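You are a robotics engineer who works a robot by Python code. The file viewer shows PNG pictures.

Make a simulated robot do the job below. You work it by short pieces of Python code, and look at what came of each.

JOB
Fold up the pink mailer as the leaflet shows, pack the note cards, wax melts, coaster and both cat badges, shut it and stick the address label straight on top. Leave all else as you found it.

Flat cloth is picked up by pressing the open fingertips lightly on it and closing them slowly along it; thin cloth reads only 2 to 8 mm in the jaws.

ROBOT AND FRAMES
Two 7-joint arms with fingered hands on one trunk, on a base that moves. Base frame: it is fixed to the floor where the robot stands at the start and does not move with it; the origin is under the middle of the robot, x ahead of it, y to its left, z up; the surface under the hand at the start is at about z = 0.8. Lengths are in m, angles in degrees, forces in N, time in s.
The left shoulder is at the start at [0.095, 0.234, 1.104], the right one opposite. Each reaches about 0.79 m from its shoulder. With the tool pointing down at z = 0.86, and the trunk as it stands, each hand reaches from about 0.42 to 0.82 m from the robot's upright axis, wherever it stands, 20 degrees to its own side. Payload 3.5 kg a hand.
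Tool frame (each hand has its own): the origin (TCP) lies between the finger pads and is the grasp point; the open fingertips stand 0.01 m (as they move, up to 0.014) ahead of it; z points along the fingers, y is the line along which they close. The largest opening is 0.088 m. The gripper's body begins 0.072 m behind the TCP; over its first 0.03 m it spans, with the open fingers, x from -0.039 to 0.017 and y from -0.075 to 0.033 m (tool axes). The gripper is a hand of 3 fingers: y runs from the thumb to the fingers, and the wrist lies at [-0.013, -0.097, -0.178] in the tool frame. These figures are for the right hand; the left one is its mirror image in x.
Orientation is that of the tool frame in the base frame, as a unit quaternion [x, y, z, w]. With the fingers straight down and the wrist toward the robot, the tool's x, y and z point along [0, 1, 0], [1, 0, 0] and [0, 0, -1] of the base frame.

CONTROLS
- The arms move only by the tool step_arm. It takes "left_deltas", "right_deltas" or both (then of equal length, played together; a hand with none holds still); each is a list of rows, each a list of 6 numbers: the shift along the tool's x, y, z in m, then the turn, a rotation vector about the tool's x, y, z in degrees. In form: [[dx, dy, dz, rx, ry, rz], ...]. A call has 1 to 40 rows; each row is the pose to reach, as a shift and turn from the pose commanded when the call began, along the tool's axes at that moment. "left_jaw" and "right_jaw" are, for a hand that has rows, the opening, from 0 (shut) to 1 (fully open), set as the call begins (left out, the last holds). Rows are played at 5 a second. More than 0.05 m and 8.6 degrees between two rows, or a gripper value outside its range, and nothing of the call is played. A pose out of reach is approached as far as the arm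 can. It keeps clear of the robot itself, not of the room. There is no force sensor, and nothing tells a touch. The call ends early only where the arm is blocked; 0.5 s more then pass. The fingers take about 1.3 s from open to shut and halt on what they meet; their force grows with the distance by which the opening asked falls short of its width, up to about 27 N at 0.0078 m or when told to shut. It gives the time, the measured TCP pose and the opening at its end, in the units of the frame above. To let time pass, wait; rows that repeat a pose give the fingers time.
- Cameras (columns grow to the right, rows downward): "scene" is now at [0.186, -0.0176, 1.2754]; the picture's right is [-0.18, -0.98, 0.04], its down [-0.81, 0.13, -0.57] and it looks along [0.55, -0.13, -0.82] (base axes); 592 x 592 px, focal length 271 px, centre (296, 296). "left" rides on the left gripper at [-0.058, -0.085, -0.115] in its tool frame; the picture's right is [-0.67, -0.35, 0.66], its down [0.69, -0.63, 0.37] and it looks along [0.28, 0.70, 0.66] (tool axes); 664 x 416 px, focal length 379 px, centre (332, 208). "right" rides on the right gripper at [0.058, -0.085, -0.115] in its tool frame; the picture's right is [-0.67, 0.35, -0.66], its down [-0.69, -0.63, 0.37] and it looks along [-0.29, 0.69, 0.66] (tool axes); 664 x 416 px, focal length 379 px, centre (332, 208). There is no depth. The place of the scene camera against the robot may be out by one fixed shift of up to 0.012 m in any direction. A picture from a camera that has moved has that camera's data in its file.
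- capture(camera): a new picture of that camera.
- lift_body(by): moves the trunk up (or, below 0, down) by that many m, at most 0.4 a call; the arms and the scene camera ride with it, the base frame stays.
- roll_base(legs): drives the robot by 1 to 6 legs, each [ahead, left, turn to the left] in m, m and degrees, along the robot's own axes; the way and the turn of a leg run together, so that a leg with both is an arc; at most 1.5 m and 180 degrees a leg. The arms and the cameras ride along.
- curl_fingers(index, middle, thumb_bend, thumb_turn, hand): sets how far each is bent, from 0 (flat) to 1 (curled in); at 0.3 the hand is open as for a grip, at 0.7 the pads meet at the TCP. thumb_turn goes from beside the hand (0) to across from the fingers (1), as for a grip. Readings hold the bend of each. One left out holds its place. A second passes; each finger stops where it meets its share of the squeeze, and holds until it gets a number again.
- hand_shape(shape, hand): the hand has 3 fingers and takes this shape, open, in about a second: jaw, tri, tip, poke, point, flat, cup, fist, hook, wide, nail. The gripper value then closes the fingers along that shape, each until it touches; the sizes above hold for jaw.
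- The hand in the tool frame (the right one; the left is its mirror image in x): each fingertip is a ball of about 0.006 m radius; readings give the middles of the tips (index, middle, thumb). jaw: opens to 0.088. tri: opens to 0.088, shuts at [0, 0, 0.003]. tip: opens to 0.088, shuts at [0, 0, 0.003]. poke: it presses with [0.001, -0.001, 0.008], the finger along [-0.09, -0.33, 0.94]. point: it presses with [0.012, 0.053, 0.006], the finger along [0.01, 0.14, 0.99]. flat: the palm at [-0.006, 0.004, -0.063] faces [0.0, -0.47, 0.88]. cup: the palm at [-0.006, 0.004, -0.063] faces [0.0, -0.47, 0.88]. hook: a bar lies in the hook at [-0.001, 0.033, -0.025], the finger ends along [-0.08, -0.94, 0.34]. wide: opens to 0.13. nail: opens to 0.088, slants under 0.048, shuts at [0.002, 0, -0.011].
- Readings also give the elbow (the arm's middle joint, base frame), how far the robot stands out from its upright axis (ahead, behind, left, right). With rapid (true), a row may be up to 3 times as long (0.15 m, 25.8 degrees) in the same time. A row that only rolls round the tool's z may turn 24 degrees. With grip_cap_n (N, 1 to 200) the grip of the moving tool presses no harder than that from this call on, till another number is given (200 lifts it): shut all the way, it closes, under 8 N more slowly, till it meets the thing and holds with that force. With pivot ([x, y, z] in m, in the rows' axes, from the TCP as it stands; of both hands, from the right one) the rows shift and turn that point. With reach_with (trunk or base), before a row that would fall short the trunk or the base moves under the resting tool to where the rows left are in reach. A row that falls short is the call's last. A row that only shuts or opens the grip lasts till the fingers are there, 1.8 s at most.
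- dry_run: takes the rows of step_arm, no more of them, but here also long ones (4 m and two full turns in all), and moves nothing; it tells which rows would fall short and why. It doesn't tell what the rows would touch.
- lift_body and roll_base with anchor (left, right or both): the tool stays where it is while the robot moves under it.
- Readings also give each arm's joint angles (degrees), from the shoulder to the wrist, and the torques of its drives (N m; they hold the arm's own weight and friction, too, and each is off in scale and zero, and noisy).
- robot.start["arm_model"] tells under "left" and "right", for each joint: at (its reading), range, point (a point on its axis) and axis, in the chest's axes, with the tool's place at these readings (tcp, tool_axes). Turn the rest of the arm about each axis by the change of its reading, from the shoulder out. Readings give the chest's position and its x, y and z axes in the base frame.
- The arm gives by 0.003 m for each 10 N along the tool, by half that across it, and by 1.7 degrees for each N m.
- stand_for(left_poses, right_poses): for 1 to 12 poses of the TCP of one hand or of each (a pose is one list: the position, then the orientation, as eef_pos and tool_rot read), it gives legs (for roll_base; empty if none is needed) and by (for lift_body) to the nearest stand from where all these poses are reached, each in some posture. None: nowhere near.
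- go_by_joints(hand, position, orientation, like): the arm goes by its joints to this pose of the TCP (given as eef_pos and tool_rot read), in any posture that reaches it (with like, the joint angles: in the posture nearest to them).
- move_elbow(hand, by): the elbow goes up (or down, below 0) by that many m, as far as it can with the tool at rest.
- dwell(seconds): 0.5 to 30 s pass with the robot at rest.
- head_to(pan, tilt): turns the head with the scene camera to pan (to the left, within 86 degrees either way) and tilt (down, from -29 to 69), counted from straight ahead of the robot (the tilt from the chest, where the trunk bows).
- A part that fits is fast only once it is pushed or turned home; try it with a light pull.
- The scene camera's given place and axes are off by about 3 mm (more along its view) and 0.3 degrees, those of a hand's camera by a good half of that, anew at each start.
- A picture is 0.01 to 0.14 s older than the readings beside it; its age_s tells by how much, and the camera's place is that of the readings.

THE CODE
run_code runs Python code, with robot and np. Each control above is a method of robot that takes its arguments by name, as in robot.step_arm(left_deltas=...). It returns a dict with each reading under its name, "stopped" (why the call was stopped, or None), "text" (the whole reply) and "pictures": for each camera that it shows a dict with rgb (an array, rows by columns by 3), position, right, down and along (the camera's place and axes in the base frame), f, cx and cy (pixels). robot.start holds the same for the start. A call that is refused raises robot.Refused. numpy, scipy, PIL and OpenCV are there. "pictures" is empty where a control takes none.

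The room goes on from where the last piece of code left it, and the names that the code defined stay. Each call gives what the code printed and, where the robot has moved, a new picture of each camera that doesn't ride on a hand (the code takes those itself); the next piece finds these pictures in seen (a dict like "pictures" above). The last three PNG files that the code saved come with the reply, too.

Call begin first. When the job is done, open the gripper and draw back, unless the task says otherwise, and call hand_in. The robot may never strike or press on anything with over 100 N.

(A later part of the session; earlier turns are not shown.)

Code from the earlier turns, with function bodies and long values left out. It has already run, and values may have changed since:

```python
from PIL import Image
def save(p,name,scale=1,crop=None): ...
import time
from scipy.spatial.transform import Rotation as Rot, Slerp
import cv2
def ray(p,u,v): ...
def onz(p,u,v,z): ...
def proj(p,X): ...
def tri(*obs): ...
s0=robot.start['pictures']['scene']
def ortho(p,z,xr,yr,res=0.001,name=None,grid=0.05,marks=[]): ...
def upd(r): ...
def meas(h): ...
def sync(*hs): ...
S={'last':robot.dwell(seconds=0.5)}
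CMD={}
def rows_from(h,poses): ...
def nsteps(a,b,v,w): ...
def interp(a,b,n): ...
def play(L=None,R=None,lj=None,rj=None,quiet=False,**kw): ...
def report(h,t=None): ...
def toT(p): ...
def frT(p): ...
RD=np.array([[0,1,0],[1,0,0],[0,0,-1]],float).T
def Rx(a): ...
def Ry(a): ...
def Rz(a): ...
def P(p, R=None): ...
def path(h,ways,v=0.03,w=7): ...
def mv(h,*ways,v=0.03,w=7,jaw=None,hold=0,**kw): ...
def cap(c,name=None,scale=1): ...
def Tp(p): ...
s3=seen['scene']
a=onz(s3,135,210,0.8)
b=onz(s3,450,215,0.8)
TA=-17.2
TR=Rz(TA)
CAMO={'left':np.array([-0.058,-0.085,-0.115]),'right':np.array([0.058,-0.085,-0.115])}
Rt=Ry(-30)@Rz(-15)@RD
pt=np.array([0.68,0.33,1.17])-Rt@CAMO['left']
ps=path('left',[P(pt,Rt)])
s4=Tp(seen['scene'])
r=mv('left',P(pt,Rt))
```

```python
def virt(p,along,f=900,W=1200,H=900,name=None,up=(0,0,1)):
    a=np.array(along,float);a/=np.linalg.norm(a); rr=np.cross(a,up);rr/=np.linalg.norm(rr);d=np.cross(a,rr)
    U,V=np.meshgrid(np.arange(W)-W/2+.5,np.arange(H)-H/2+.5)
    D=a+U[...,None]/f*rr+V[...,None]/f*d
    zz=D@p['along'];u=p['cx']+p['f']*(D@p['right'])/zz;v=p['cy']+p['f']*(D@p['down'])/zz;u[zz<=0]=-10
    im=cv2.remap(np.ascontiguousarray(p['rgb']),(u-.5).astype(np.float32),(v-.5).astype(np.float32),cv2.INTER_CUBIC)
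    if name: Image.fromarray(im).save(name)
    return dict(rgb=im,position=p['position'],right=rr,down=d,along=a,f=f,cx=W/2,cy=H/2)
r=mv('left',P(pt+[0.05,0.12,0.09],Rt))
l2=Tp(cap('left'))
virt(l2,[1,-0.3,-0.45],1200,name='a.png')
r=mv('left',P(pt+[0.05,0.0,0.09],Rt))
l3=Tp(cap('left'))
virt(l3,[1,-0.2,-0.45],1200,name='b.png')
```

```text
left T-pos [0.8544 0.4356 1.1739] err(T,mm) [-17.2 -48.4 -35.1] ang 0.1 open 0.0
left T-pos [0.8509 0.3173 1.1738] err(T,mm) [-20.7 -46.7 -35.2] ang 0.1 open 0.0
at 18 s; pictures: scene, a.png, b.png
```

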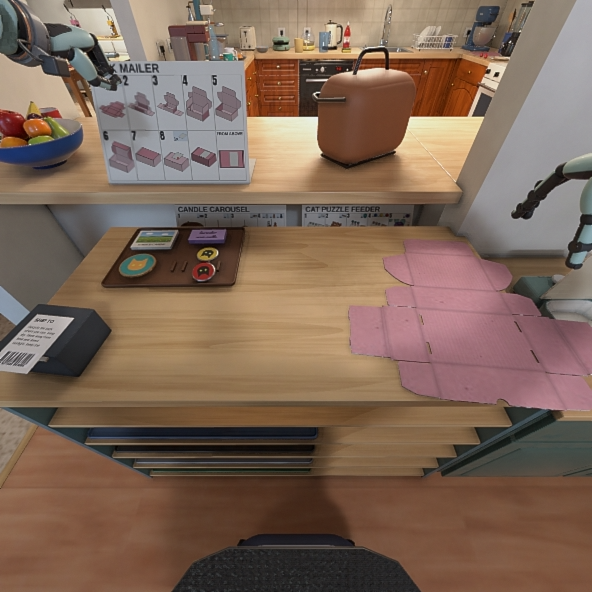

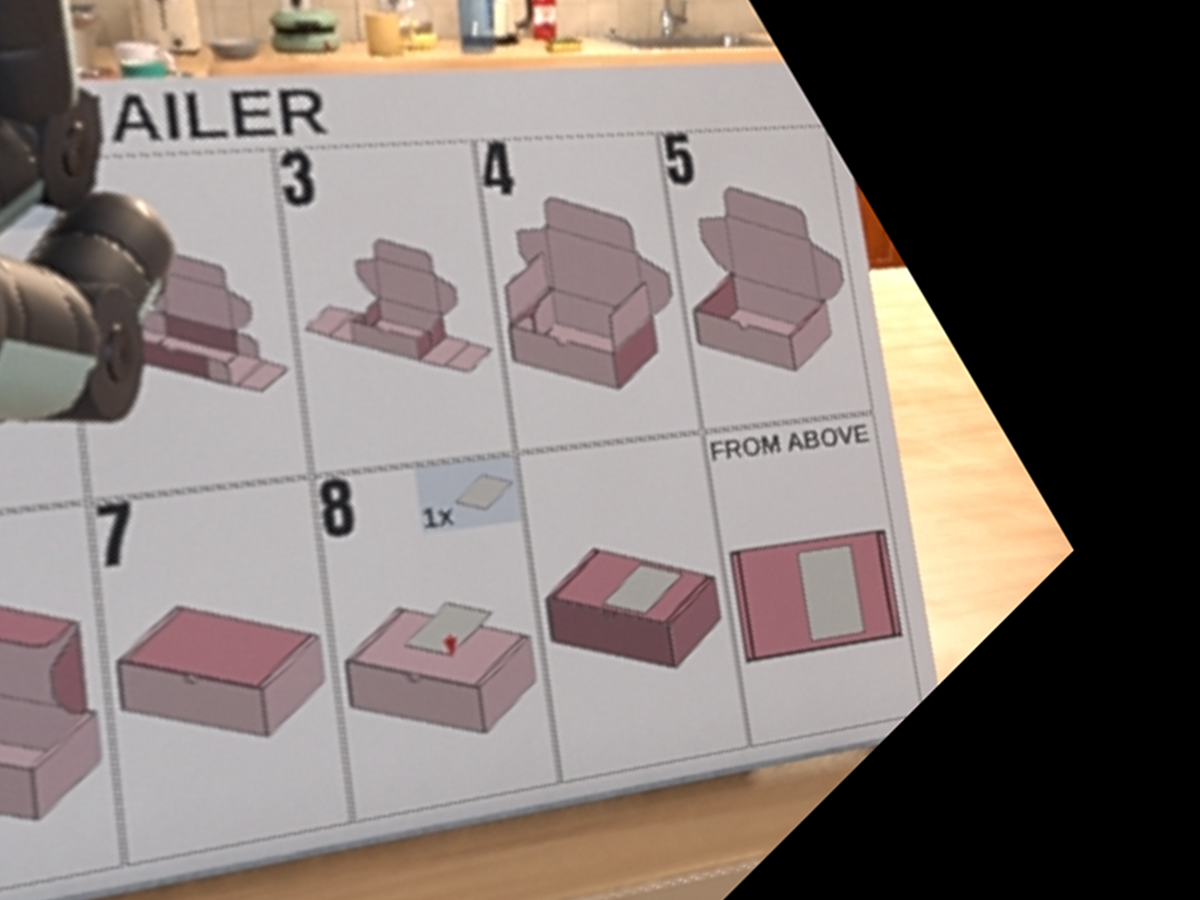

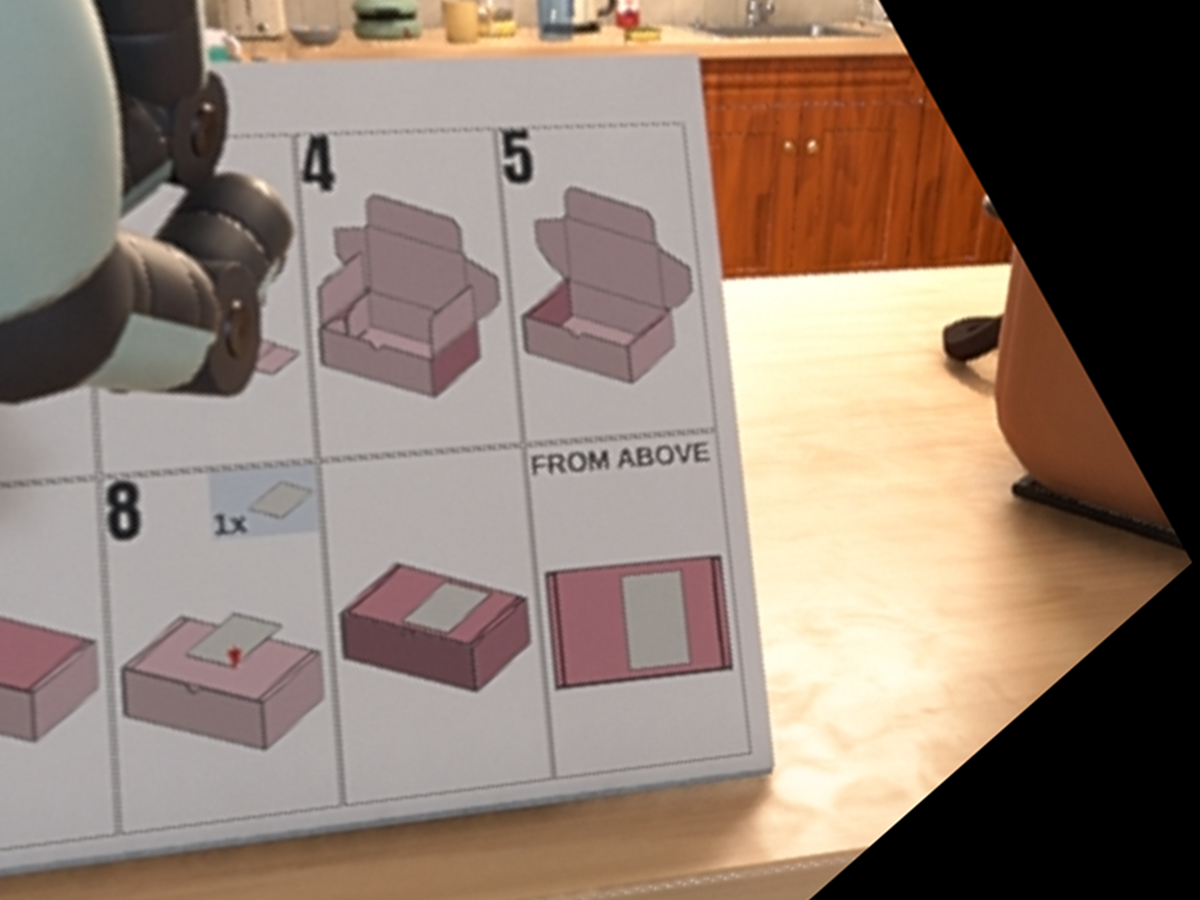

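```python
print(r['text'][:300]); print([k for k in r.keys()])
sync()
Rt2=Ry(-30)@Rz(10)@RD
r=mv('left',P([0.79,0.47,1.17],Rt2))
print(r['text'][:200])
l4=Tp(cap('left'))
virt(l4,[1,-0.05,-0.4],1200,name='a.png')
```

```text
time_s: 17.9
left_eef_pos: [0.9067, 0.0515, 1.1738]
left_tool_rot: [0.846, 0.466, 0.18, 0.186]
left_opening: 0.0
left_shape: fist
left_bend: [1.0, 1.0, 0.86, 0.85]
left_fingertips: [[-0.0046, -0.0039, -0.0472], [0.0084, -0.0063, -0.0488], [-0.0167, 0.0145, -0.0156]]
left_joint angles: [93.1, 53.8, -
['stopped', 'text', 'time_s', 'left_eef_pos', 'left_tool_rot', 'left_opening', 'left_shape', 'left_bend', 'left_fingertips', 'left_joint angles', 'left_joint torques', 'left_elbow', 'right_eef_pos', 'right_tool_rot', 'right_opening', 'right_shape', 'right_bend', 'right_fingertips', 'right_joint angles', 'right_joint torques', 'right_elbow', "left joints allow a turn about the tool's z of", 'trunk travel left (down, up)', 'robot x, y, heading', 'stands out', 'chest position', 'chest axes', 'head pan, tilt', 'pictures']
left T-pos [0.7925 0.4707 1.171 ] err(T,mm) [2.5 0.7 1. ] ang 0.2 open 0.0
time_s: 19.6
left_eef_pos: [0.8962, 0.2153, 1.171]
left_tool_rot: [0.725, 0.638, 0.135, 0.222]
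left_opening: 0.0
left_shape: fist
left_bend: [1.0, 1.0, 0.86, 0.85]
left_fingertips: [[-0.0046, -0.0039,
at 20 s; pictures: scene, a.png
```

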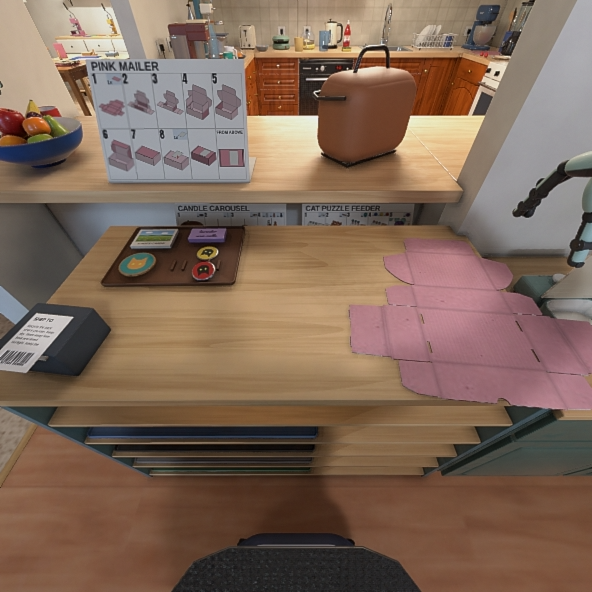

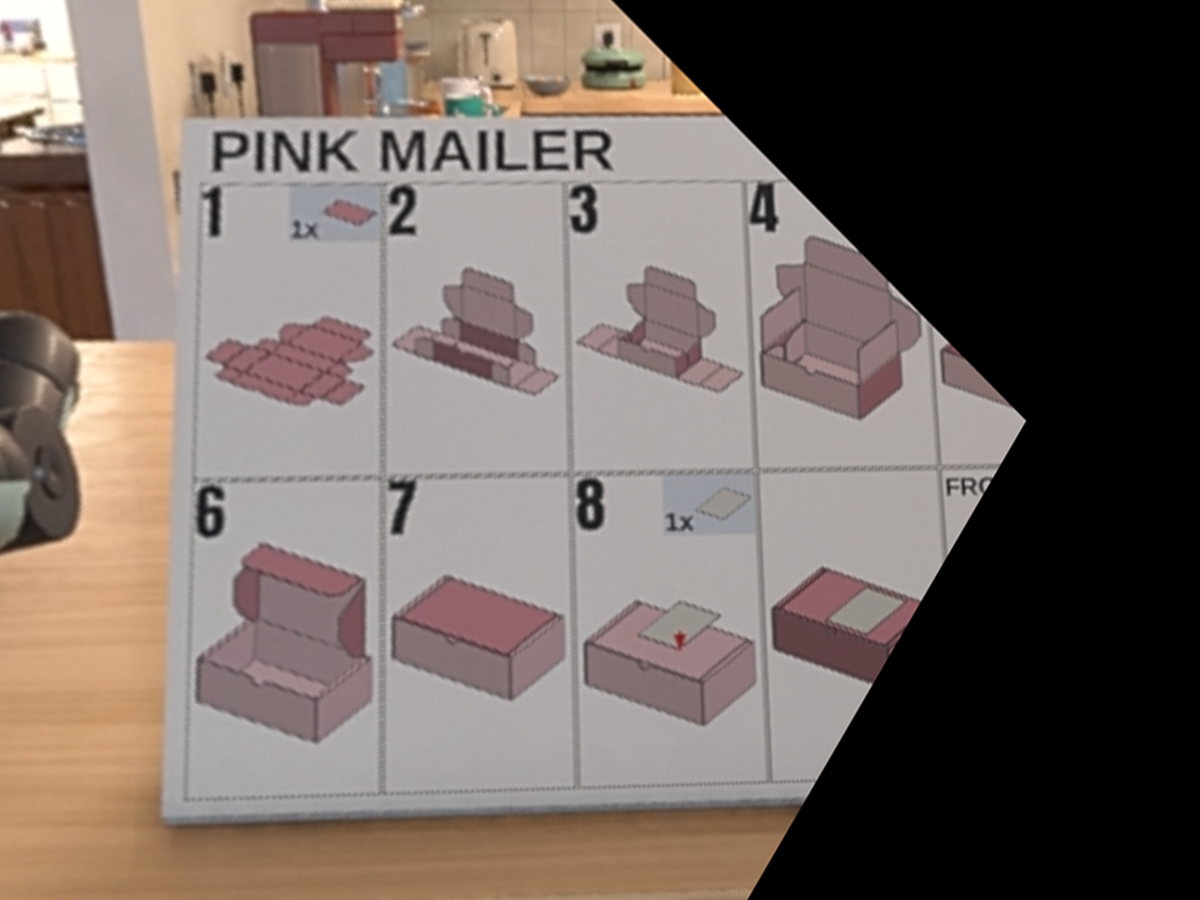

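```python
STD=set(S['last'].keys())|{"right joints allow a turn about the tool's z of"}
def play(L=None,R=None,lj=None,rj=None,quiet=False,**kw):
    n=max(len(L or []),len(R or []))
    if L: L=L+[L[-1]]*(n-len(L))
    if R: R=R+[R[-1]]*(n-len(R))
    for i in range(0,n,40):
        a=dict(kw)
        if L:
            a['left_deltas']=rows_from('left',L[i:i+40])
            if lj is not None: a['left_jaw']=lj
        if R:
            a['right_deltas']=rows_from('right',R[i:i+40])
            if rj is not None: a['right_jaw']=rj
        r=upd(robot.step_arm(**a))
        if L: CMD['left']=L[min(i+39,n-1)]
        if R: CMD['right']=R[min(i+39,n-1)]
        odd=[l for l in r['text'].split('\n') if l.split(':')[0] not in STD]
        hs=[h for h,x in (('left',L),('right',R)) if x]
        big=[h for h in hs if np.linalg.norm(meas(h)[0]-CMD[h][0])>0.012]
        if odd: print('NOTE:',odd)
        if r['stopped'] or big:
            for h in hs: report(h)
            sync(*hs)
            raise RuntimeError('move ended short: %s %s'%(r['stopped'],big))
    if not quiet:
        for h,x in (('left',L),('right',R)):
            if x: report(h,x[-1])
    return r
r=mv('left',P([0.70,0.35,1.12],Ry(-10)@RD),P([0.78,0.40,1.0],Ry(10)@Rz(-10)@RD))
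l5=Tp(cap('left'))
ortho(l5,0.81,(0.7,1.1),(0.05,0.6),0.0005,'a.png',0.05)
save(l5,'l.png',2)
```

```text
left T-pos [0.7816 0.4006 1.0003] err(T,mm) [1.6 0.6 0.3] ang 0.3 open 0.0
at 23 s; pictures: scene, a.png, l.png
```

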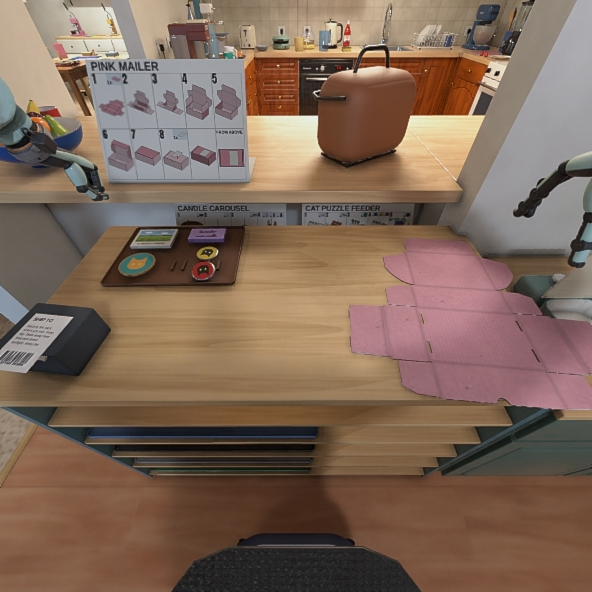

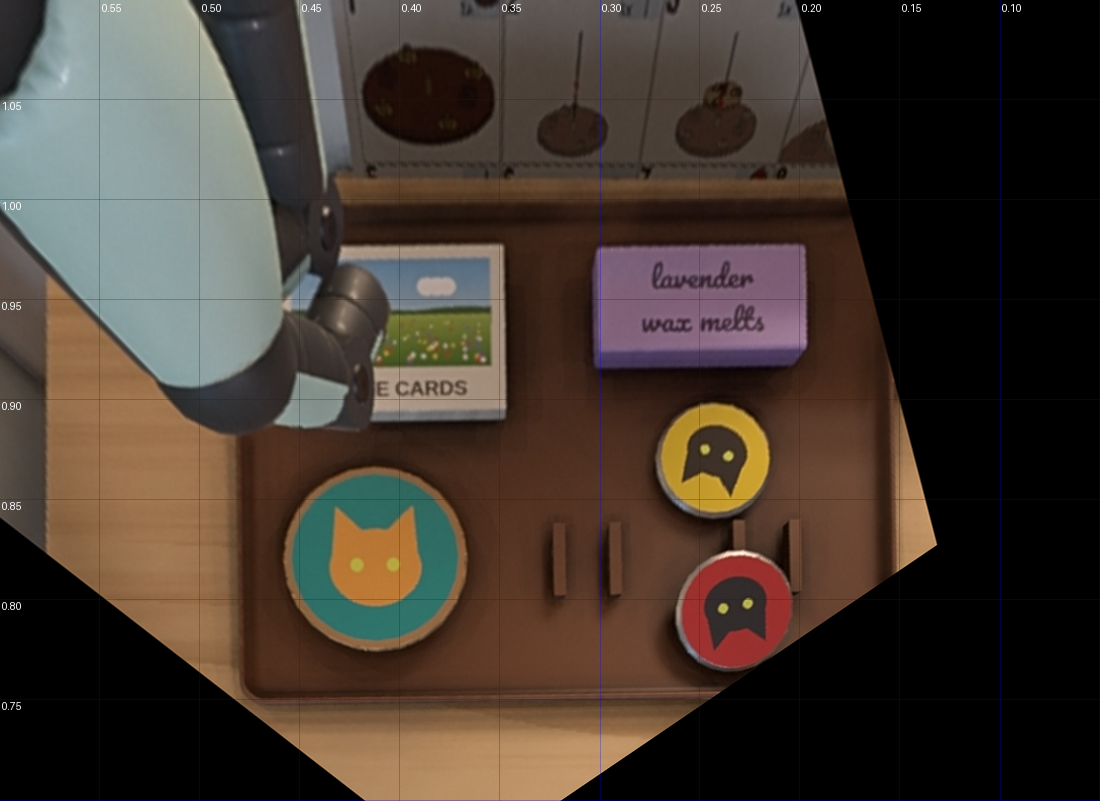

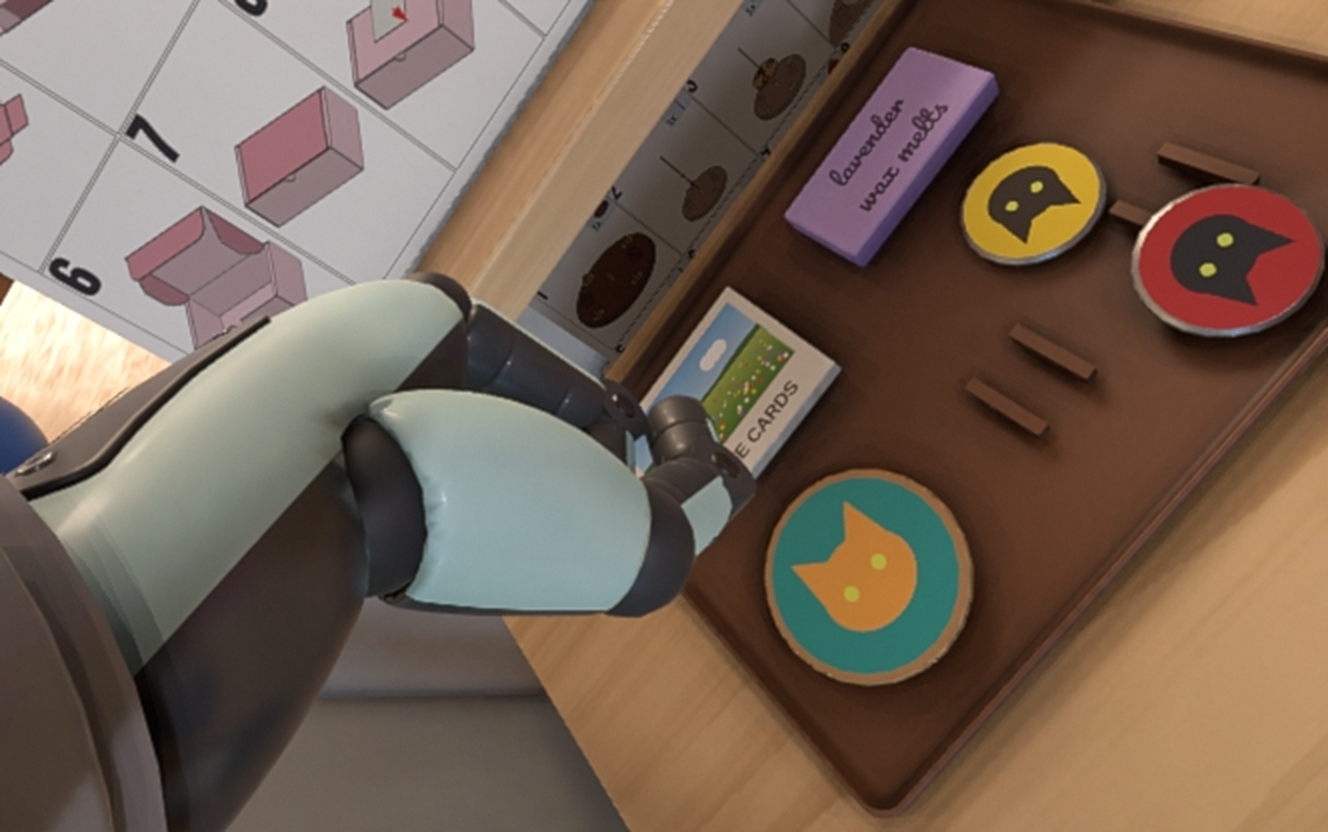

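```python
r=mv('left',P([0.70,0.31,0.98],Ry(10)@Rz(-10)@RD))
l6=Tp(cap('left','l.png',2))
r=mv('left',P([0.52,0.52,1.0],Ry(10)@Rz(0)@RD))
l7=Tp(cap('left','a.png',2))
```

```text
left T-pos [0.7008 0.3104 0.9796] err(T,mm) [ 0.8  0.4 -0.4] ang 0.2 open 0.0
left T-pos [0.5176 0.5197 1.0011] err(T,mm) [-2.4 -0.3  1.1] ang 0.3 open 0.0
at 27 s; pictures: scene, l.png, a.png
```

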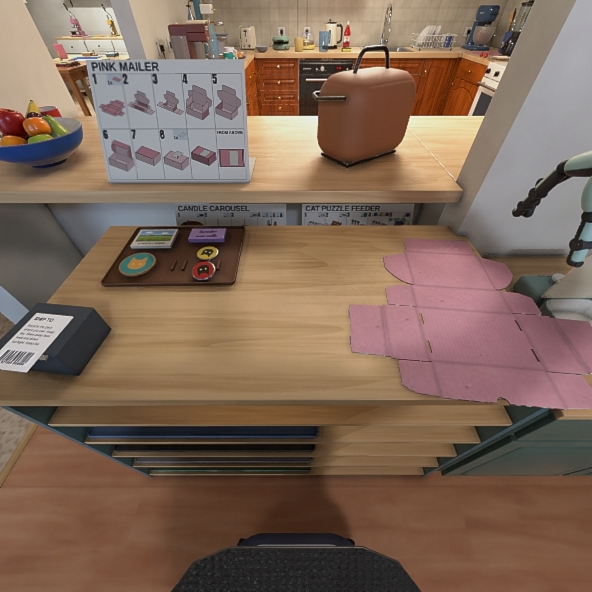

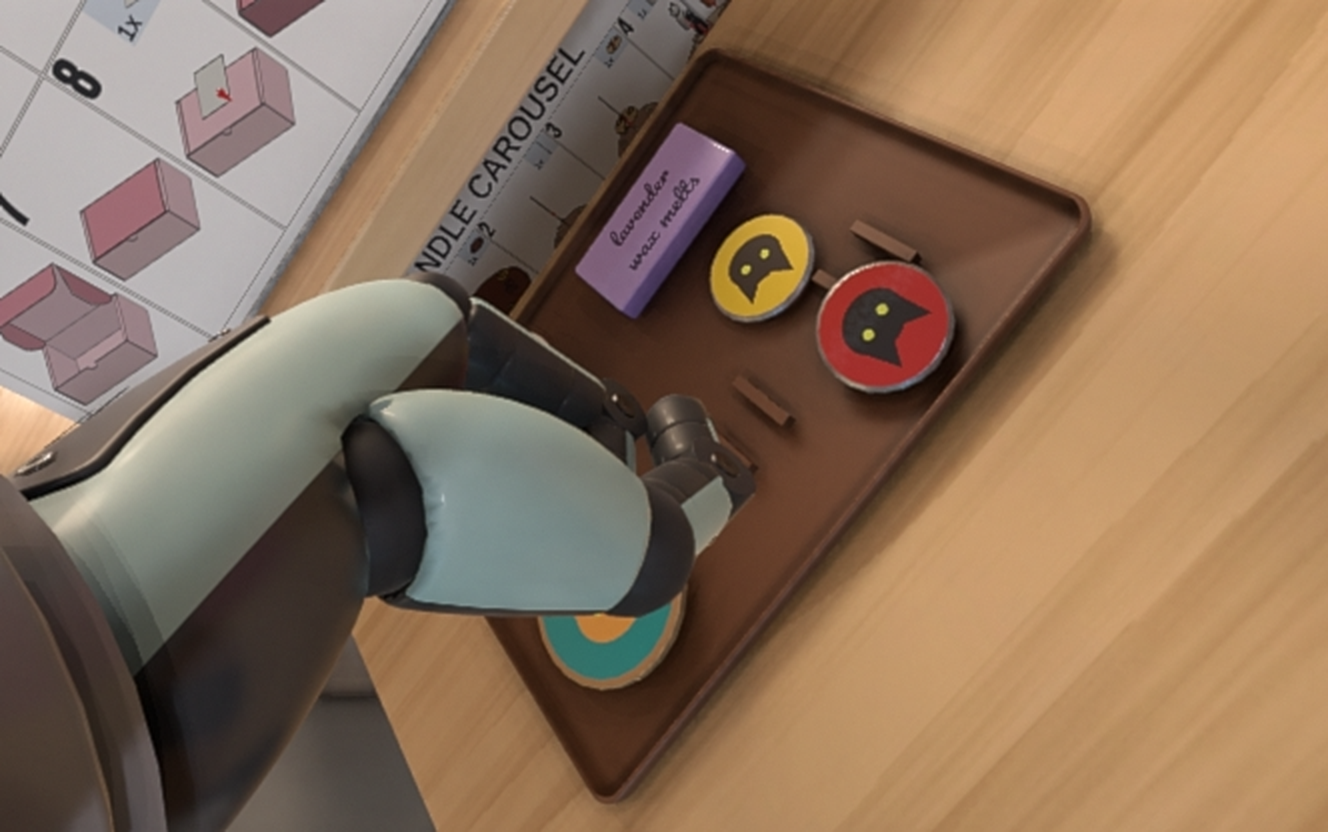

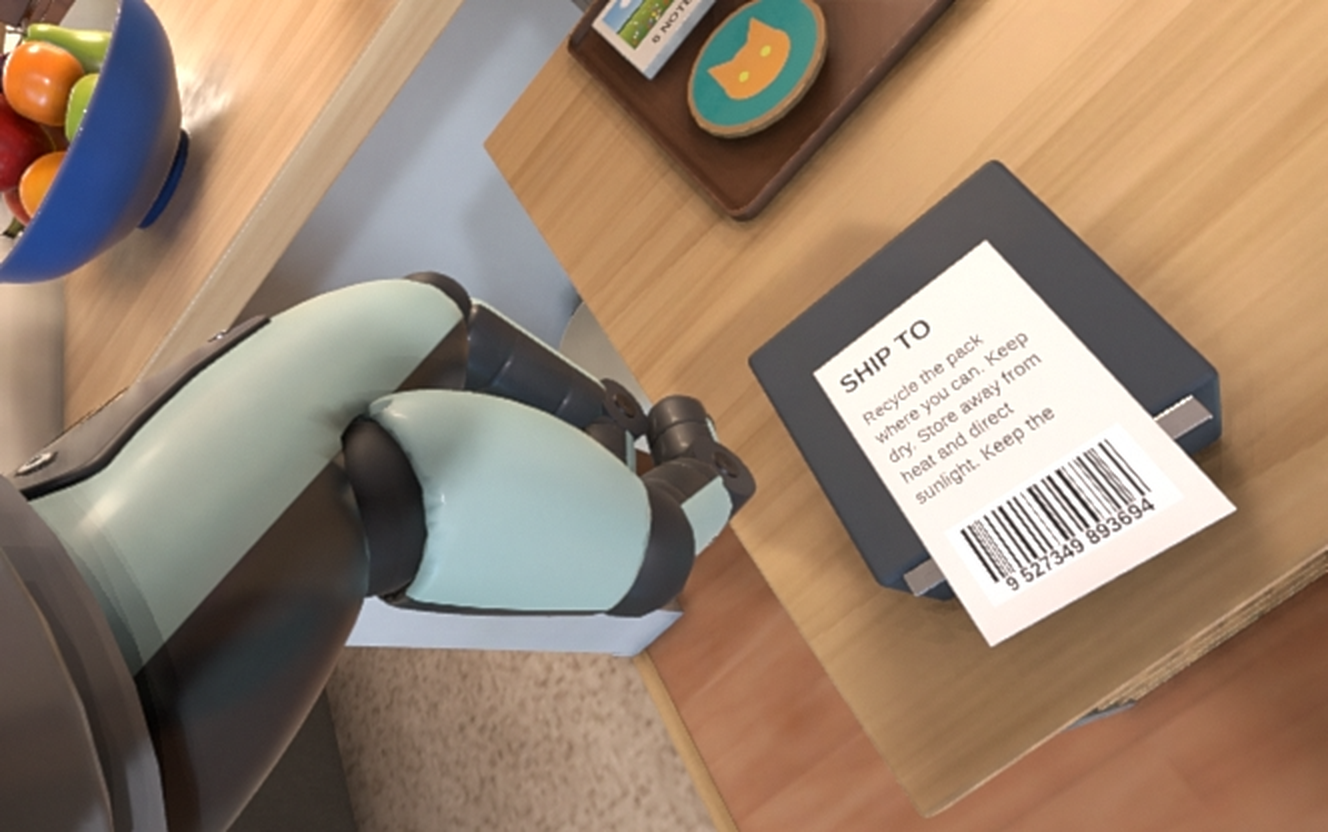

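```python
def t2(*o): return tri(*[(p,u/2,v/2) for p,u,v in o])
print('red',t2((l5,1225,240),(l6,881,310)),t2((l5,1208,269),(l6,868,335)))
print('yel',t2((l5,1036,187),(l6,762,255)),t2((l5,1012,206),(l6,744,270)))
print('wax',t2((l5,911,48),(l6,679,122)),t2((l5,785,214),(l6,576,269)))
print('tray',t2((l5,884,812),(l6,608,798),(l7,740,218)))
print('coaster',t2((l5,878,561),(l7,766,50)),t2((l5,851,594),(l7,744,77)))
r=mv('left',P([0.52,0.40,1.05]),P([0.58,0.18,1.05]))
upd(robot.hand_shape(shape='jaw',hand='left'))
r=mv('right',P([0.58,-0.2,1.09]))
r=upd(robot.roll_base(legs=[[0.0,-0.28,0]])); sync(); print(toT([*r['robot x, y, heading'][:2],0]),r['robot x, y, heading'],r['stopped'],r['stands out'])
r=upd(robot.head_to(pan=-10,tilt=42))
s5=Tp(cap('scene'))
ortho(s5,0.8,(0.38,1.05),(-0.75,-0.0),0.0007,'a.png',0.05)
```

```text
red (array([0.7964, 0.2295, 0.8185]), [array([-0.1, -0.7]), array([0.1, 0.6])]) (array([0.7943, 0.2409, 0.8176]), [array([-0.1, -0.5]), array([0.1, 0.4])])
yel (array([0.8708, 0.2373, 0.8139]), [array([-0.1, -0.4]), array([0.1, 0.4])]) (array([0.8743, 0.2483, 0.8135]), [array([-0.2, -0.7]), array([0.2, 0.6])])
wax (array([0.9653, 0.2043, 0.8245]), [array([-0.3, -1.2]), array([0.3, 1.1])]) (array([0.9651, 0.3024, 0.8243]), [array([-0.2, -0.7]), array([0.2, 0.6])])
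tray (array([0.7551, 0.4779, 0.8048]), [array([-2.6, -0.6]), array([0.6, 1.4]), array([ 1.3, -0.6])])
coaster (array([0.8164, 0.4035, 0.8176]), [array([-1.4,  0.6]), array([ 1. , -0.4])]) (array([0.8163, 0.4218, 0.8168]), [array([-1.4,  0.6]), array([ 1.1, -0.4])])
left T-pos [0.5808 0.1779 1.051 ] err(T,mm) [ 0.8 -2.1  1. ] ang 0.3 open 0.0
right T-pos [ 0.581  -0.2019  1.0917] err(T,mm) [ 1.  -1.9  1.7] ang 0.2 open 0.0876
[ 0.0802 -0.2767  0.    ] [-0.0052, -0.288, -17.5] None [0.566, 0.265, 0.473, 0.521]
at 36 s; pictures: scene, a.png
```

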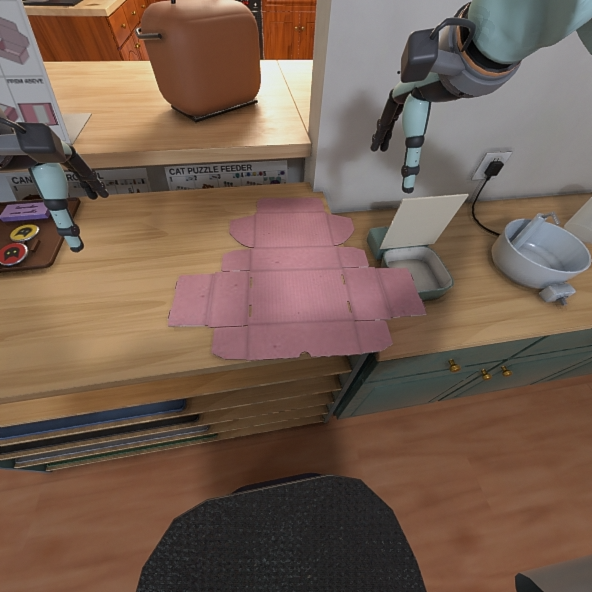

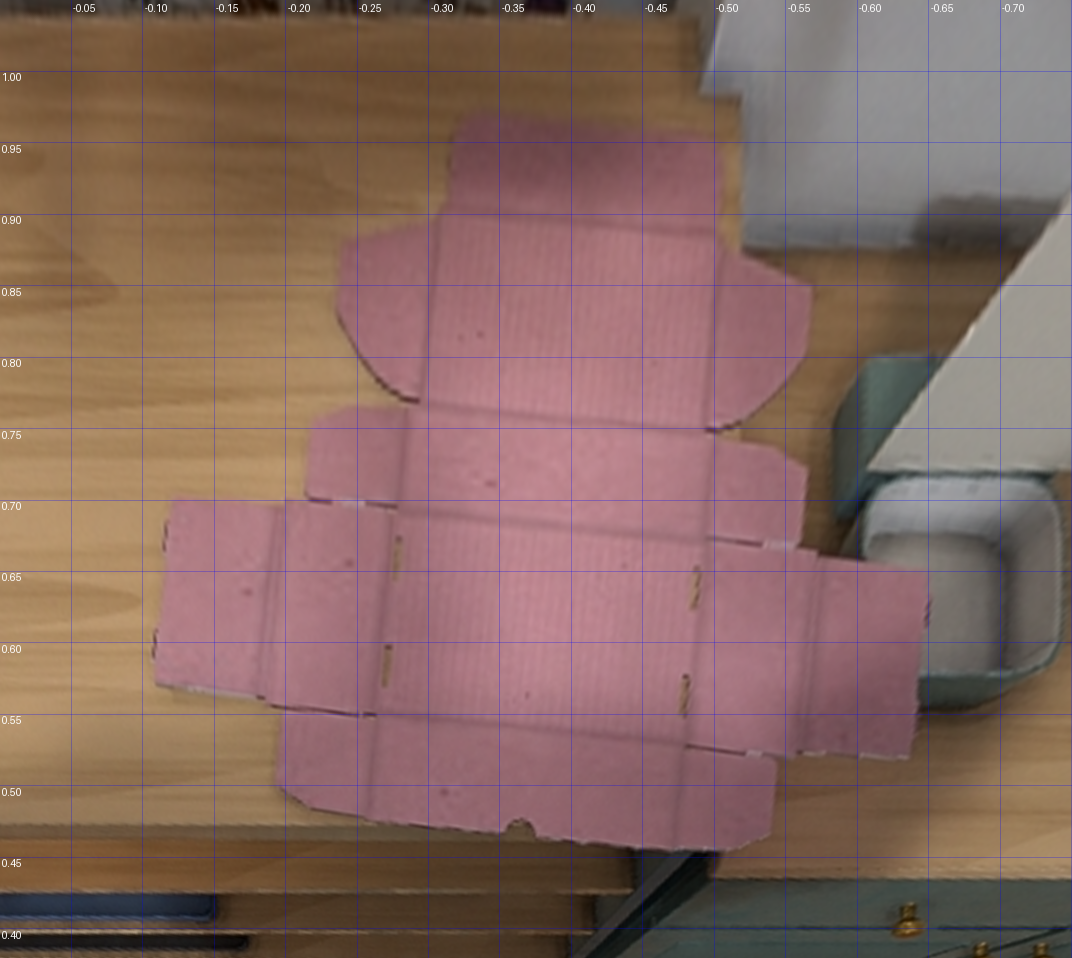

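```python
upd(robot.hand_shape(shape='fist',hand='left'))
r=mv('left',P([0.62,-0.18,1.0],Ry(15)@Rz(-20)@RD))
l8=Tp(cap('left','l.png',2))
r=mv('left',P([0.60,-0.08,0.93],Ry(15)@Rz(-20)@RD))
l9=Tp(cap('left','a.png',2))
r=mv('left',P([0.78,-0.2,0.98],Ry(15)@Rz(-20)@RD))
l10=Tp(cap('left','b.png',2))
```

```text
NOTE: ['left hand out of reach, approached as far as the arm can: row 2 (row 2: joint 2 at its end (1 is at the shoulder); short by 0.014 m and 3.0 degrees)']
left T-pos [ 0.5934 -0.1299  1.0291] err(T,mm) [-26.6  50.1  29.1] ang 15.7 open 0.0
Traceback (most recent call last):
  File "code14", line 3, in <module>
    r=mv('left',P([0.62,-0.18,1.0],Ry(15)@Rz(-20)@RD))
  File "code5", line 55, in mv
    return play(L=ps,lj=jaw,**kw) if h=='left' else play(R=ps,rj=jaw,**kw)
           ~~~~^^^^^^^^^^^^^^^^^^
  File "code11", line 25, in play
    raise RuntimeError('move ended short: %s %s'%(r['stopped'],big))
RuntimeError: move ended short: None ['left']
at 38 s; pictures: scene
```

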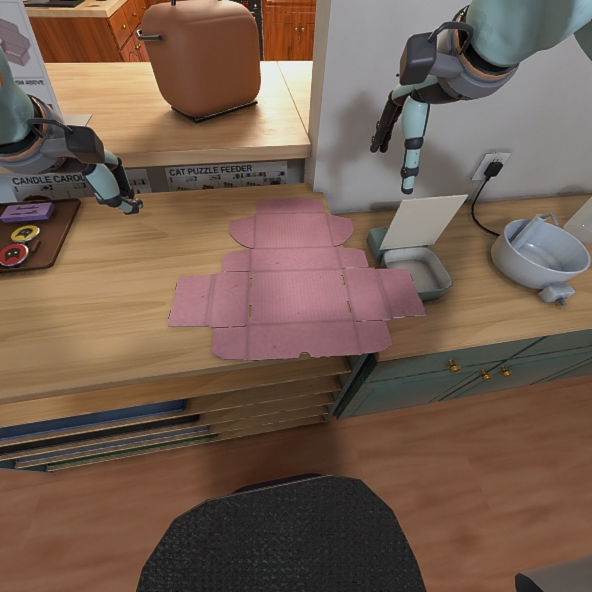

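```python
print(S['last']['text'])
AM=robot.start['arm_model']
def fk(h,q,full=False):
    m=AM[h]; Rr=np.eye(3); t=np.zeros(3); pts=[];axs=[]
    for i in range(7):
        a=np.array(m['axis'][i]);a/=np.linalg.norm(a);c=np.array(m['point'][i])
        pts.append(Rr@c+t);axs.append(Rr@a)
        Ri=Rot.from_rotvec(a*np.radians(q[i]-m['at'][i])).as_matrix()
        t=t+Rr@(c-Ri@c);Rr=Rr@Ri
    p=Rr@np.array(m['tcp'])+t; R=Rr@np.array(m['tool_axes']).T
    return (p,R,np.array(pts),np.array(axs)) if full else (p,R)
def chest():
    r=S['last'];return np.array(r['chest position']),np.array(r['chest axes']).T
for h in('left','right'):
    c,C=chest();p,R=fk(h,S['last'][h+'_joint angles']);print(c+C@p,meas(h)[0],(C@R-meas(h)[1]).round(3))
```

```text
time_s: 38.5
left_eef_pos: [0.5284, -0.2996, 1.0291]
left_tool_rot: [0.839, 0.541, -0.037, -0.035]
left_opening: 0.0
left_shape: fist
left_bend: [1.0, 1.0, 0.86, 0.84]
left_fingertips: [[-0.0048, -0.0053, -0.0475], [0.0079, -0.0052, -0.048], [-0.0173, 0.0161, -0.0167]]
left_joint angles: [-59.4, 146.5, 89.5, 105.7, 110.6, -79.2, 82.5]
left_joint torques: [9.21, -0.34, 5.82, -2.6, 0.02, 0.28, -0.01]
left_elbow: [0.3751, 0.0232, 1.2286]
left hand out of reach, approached as far as the arm can: row 2 (row 2: joint 2 at its end (1 is at the shoulder); short by 0.014 m and 3.0 degrees)
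right_eef_pos: [0.4125, -0.6289, 1.091]
right_tool_rot: [0.805, 0.593, -0.001, -0.001]
right_opening: 0.0876
right_shape: jaw
right_bend: [0.3, 0.3, 0.3, 0.97]
right_fingertips: [[0.0048, 0.0492, 0.0018], [-0.0089, 0.0499, 0.0031], [0.0003, -0.0501, 0.0011]]
right_joint angles: [96.9, 76.3, -49.9, 118.5, -137.3, 112.3, -152.6]
right_joint torques: [9.37, 3.51, 4.62, -2.03, -0.29, -0.19, -0.03]
right_elbow: [0.1284, -0.8109, 1.1811]
left joints allow a turn about the tool's z of: [60.0, 0.0]
trunk travel left (down, up): [-0.174, 0.28]
robot x, y, heading: [-0.0052, -0.2876, -17.5]
stands out: [0.566, 0.265, 0.481, 0.525]
chest position: [0.0268, -0.2989, 1.0939]
chest axes: [[0.9338, -0.291, -0.2082], [0.2976, 0.9547, 0.0004], [0.1987, -0.0623, 0.9781]]
head pan, tilt: [-10.0, 42.0]
[ 0.5248 -0.2984  1.0303] [ 0.5284 -0.2996  1.0291] [[ 0.001 -0.     0.001]
 [-0.001 -0.002 -0.002]
 [-0.002  0.002 -0.   ]]
[ 0.4091 -0.6276  1.0938] [ 0.4125 -0.6289  1.091 ] [[ 0.001 -0.     0.003]
 [-0.    -0.002 -0.   ]
 [ 0.001  0.003  0.   ]]
at 38 s; pictures: none, as the robot has not moved
```

```python
from scipy.optimize import least_squares
RNG=np.array(AM['left']['range'])
def ik(h,pose,q0,wreg=0.002,qref=None):
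    c,C=chest(); p=C.T@(pose[0]-c); R=C.T@pose[1]
    lo,hi=RNG[:,0]+1,RNG[:,1]-1; mid=(lo+hi)/2;half=(hi-lo)/2
    def f(q):
        pp,RR=fk(h,q)
        reg=((q-mid)/half)**3 if qref is None else (q-qref)/60
        return np.r_[(pp-p)*10,Rot.from_matrix(RR@R.T).as_rotvec()*2,reg*wreg*10]
    s=least_squares(f,np.clip(q0,lo+.1,hi-.1),bounds=(lo,hi),x_scale=30,max_nfev=60)
    e=f(s.x); q=s.x
    el=toT(c+C@fk(h,q,True)[2][3])
    return dict(q=q.round(0),ep=round(np.linalg.norm(e[:3])*100,1),ea=round(np.degrees(np.linalg.norm(e[3:6])/2),1),margin=round(np.min(np.r_[q-RNG[:,0],RNG[:,1]-q])),elbow=el.round(3))
def iks(h,pose,n=14,show=True):
    rng=np.random.default_rng(0);out=[]
    for k in range(n):
        q0=np.r_[rng.uniform(20,110),rng.uniform(20,90),rng.uniform(-70,20),rng.uniform(60,130),rng.uniform(-150,150,3)]
        s=ik(h,pose,q0)
        if s['ep']<3 and s['ea']<1.5 and not any(np.abs(s['q']-o['q']).max()<15 for o in out): out.append(s)
    out.sort(key=lambda s:-s['margin'])
    if show:
        for s in out: print('  ',s)
    return out
t0=time.time()
for nm,ps in [('down',P([0.62,-0.18,0.95])),('down yaw-45',P([0.62,-0.18,0.95],Rz(-45)@RD)),('look',P([0.62,-0.18,1.0],Ry(15)@Rz(-20)@RD)),('down yaw-90',P([0.62,-0.18,0.9],Rz(-90)@RD))]:
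    print(nm);iks('left',ps)
print(time.time()-t0)
```

```text
down
   {'q': array([ 98.,  57., -75., 113.,  89., -95., 111.]), 'ep': np.float64(0.0), 'ea': np.float64(0.0), 'margin': 31, 'elbow': array([0.434, 0.105, 1.144])}
   {'q': array([ 120.,   57., -103.,  113., -133.,   74., -109.]), 'ep': np.float64(0.0), 'ea': np.float64(0.0), 'margin': 31, 'elbow': array([0.421, 0.082, 1.227])}
down yaw-45
   {'q': array([ 82.,  60., -56., 108.,  97., -75.,  43.]), 'ep': np.float64(0.0), 'ea': np.float64(0.0), 'margin': 36, 'elbow': array([0.414, 0.141, 1.086])}
   {'q': array([ 58.,   5.,   5., 106., 142., 154.,  99.]), 'ep': np.float64(0.0), 'ea': np.float64(0.0), 'margin': 10, 'elbow': array([ 0.397, -0.06 ,  0.895])}
   {'q': array([  67.,   46.,  -32.,  107., -146.,   99.,  164.]), 'ep': np.float64(0.0), 'ea': np.float64(0.0), 'margin': 8, 'elbow': array([0.415, 0.109, 0.999])}
   {'q': array([ 114.,   65.,  -99.,  108., -102.,   44., -165.]), 'ep': np.float64(0.0), 'ea': np.float64(0.0), 'margin': 7, 'elbow': array([0.404, 0.125, 1.206])}
look
   {'q': array([ 99.,  57., -66.,  98., 115., -93.,  74.]), 'ep': np.float64(0.0), 'ea': np.float64(0.0), 'margin': 46, 'elbow': array([0.432, 0.106, 1.152])}
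   {'q': array([ 117.,   60.,  -92.,   98., -101.,   73., -155.]), 'ep': np.float64(0.0), 'ea': np.float64(0.0), 'margin': 17, 'elbow': array([0.416, 0.098, 1.221])}
   {'q': array([  78.,   40.,  -30.,   97., -163.,  131.,  171.]), 'ep': np.float64(0.6), 'ea': np.float64(0.4), 'margin': 1, 'elbow': array([0.449, 0.065, 1.037])}
down yaw-90
   {'q': array([ 90.,  57., -76.,  88., -79.,  67., 113.]), 'ep': np.float64(0.0), 'ea': np.float64(0.0), 'margin': 56, 'elbow': array([0.43 , 0.118, 1.107])}
   {'q': array([ 68.,  44., -37.,  87., 122., -97., -13.]), 'ep': np.float64(0.0), 'ea': np.float64(0.0), 'margin': 42, 'elbow': array([0.423, 0.097, 0.999])}
   {'q': array([ 131.,   43., -144.,   87., -151.,  -46.,  -89.]), 'ep': np.float64(0.0), 'ea': np.float64(0.0), 'margin': 3, 'elbow': array([0.431, 0.014, 1.258])}
   {'q': array([ 59.,   7.,   8.,  87., 155., 163.,  52.]), 'ep': np.float64(0.0), 'ea': np.float64(0.0), 'margin': 1, 'elbow': array([ 0.406, -0.047,  0.905])}
7.223060607910156
at 38 s; pictures: none, as the robot has not moved
```

```python
def gj(h,pose,like=None):
    a=dict(hand=h,position=list(map(float,pose[0])),orientation=list(map(float,Rot.from_matrix(pose[1]).as_quat())))
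    if like is not None: a['like']=list(map(float,like))
    r=upd(robot.go_by_joints(**a)); CMD[h]=pose; report(h); print(r['stopped'],r[h+'_joint angles'])
    if np.linalg.norm(meas(h)[0]-pose[0])>0.01: sync(h); raise RuntimeError('gj short')
    return r
gj('left',P([0.62,-0.16,1.02],Ry(15)@Rz(-20)@RD),[99,57,-66,98,115,-93,74])
l8=Tp(cap('left','l.png',2))
r=mv('left',P([0.60,-0.08,0.93],Ry(15)@Rz(-20)@RD))
l9=Tp(cap('left','a.png',2))
r=mv('left',P([0.78,-0.2,1.0],Ry(15)@Rz(-20)@RD))
l10=Tp(cap('left','b.png',2))
```

```text
left T-pos [ 0.6213 -0.1598  1.0198] err(T,mm) [ 1.3  0.2 -0.2] ang 0.3 open 0.0
None [99.5, 60.8, -64.0, 99.3, 117.9, -95.4, 72.9]
left T-pos [ 0.6014 -0.0774  0.9287] err(T,mm) [ 1.4  2.6 -1.3] ang 0.4 open 0.0
left T-pos [ 0.778  -0.1992  0.9999] err(T,mm) [-2.   0.8 -0.1] ang 0.3 open 0.0
at 47 s; pictures: scene, l.png, a.png, b.png
```

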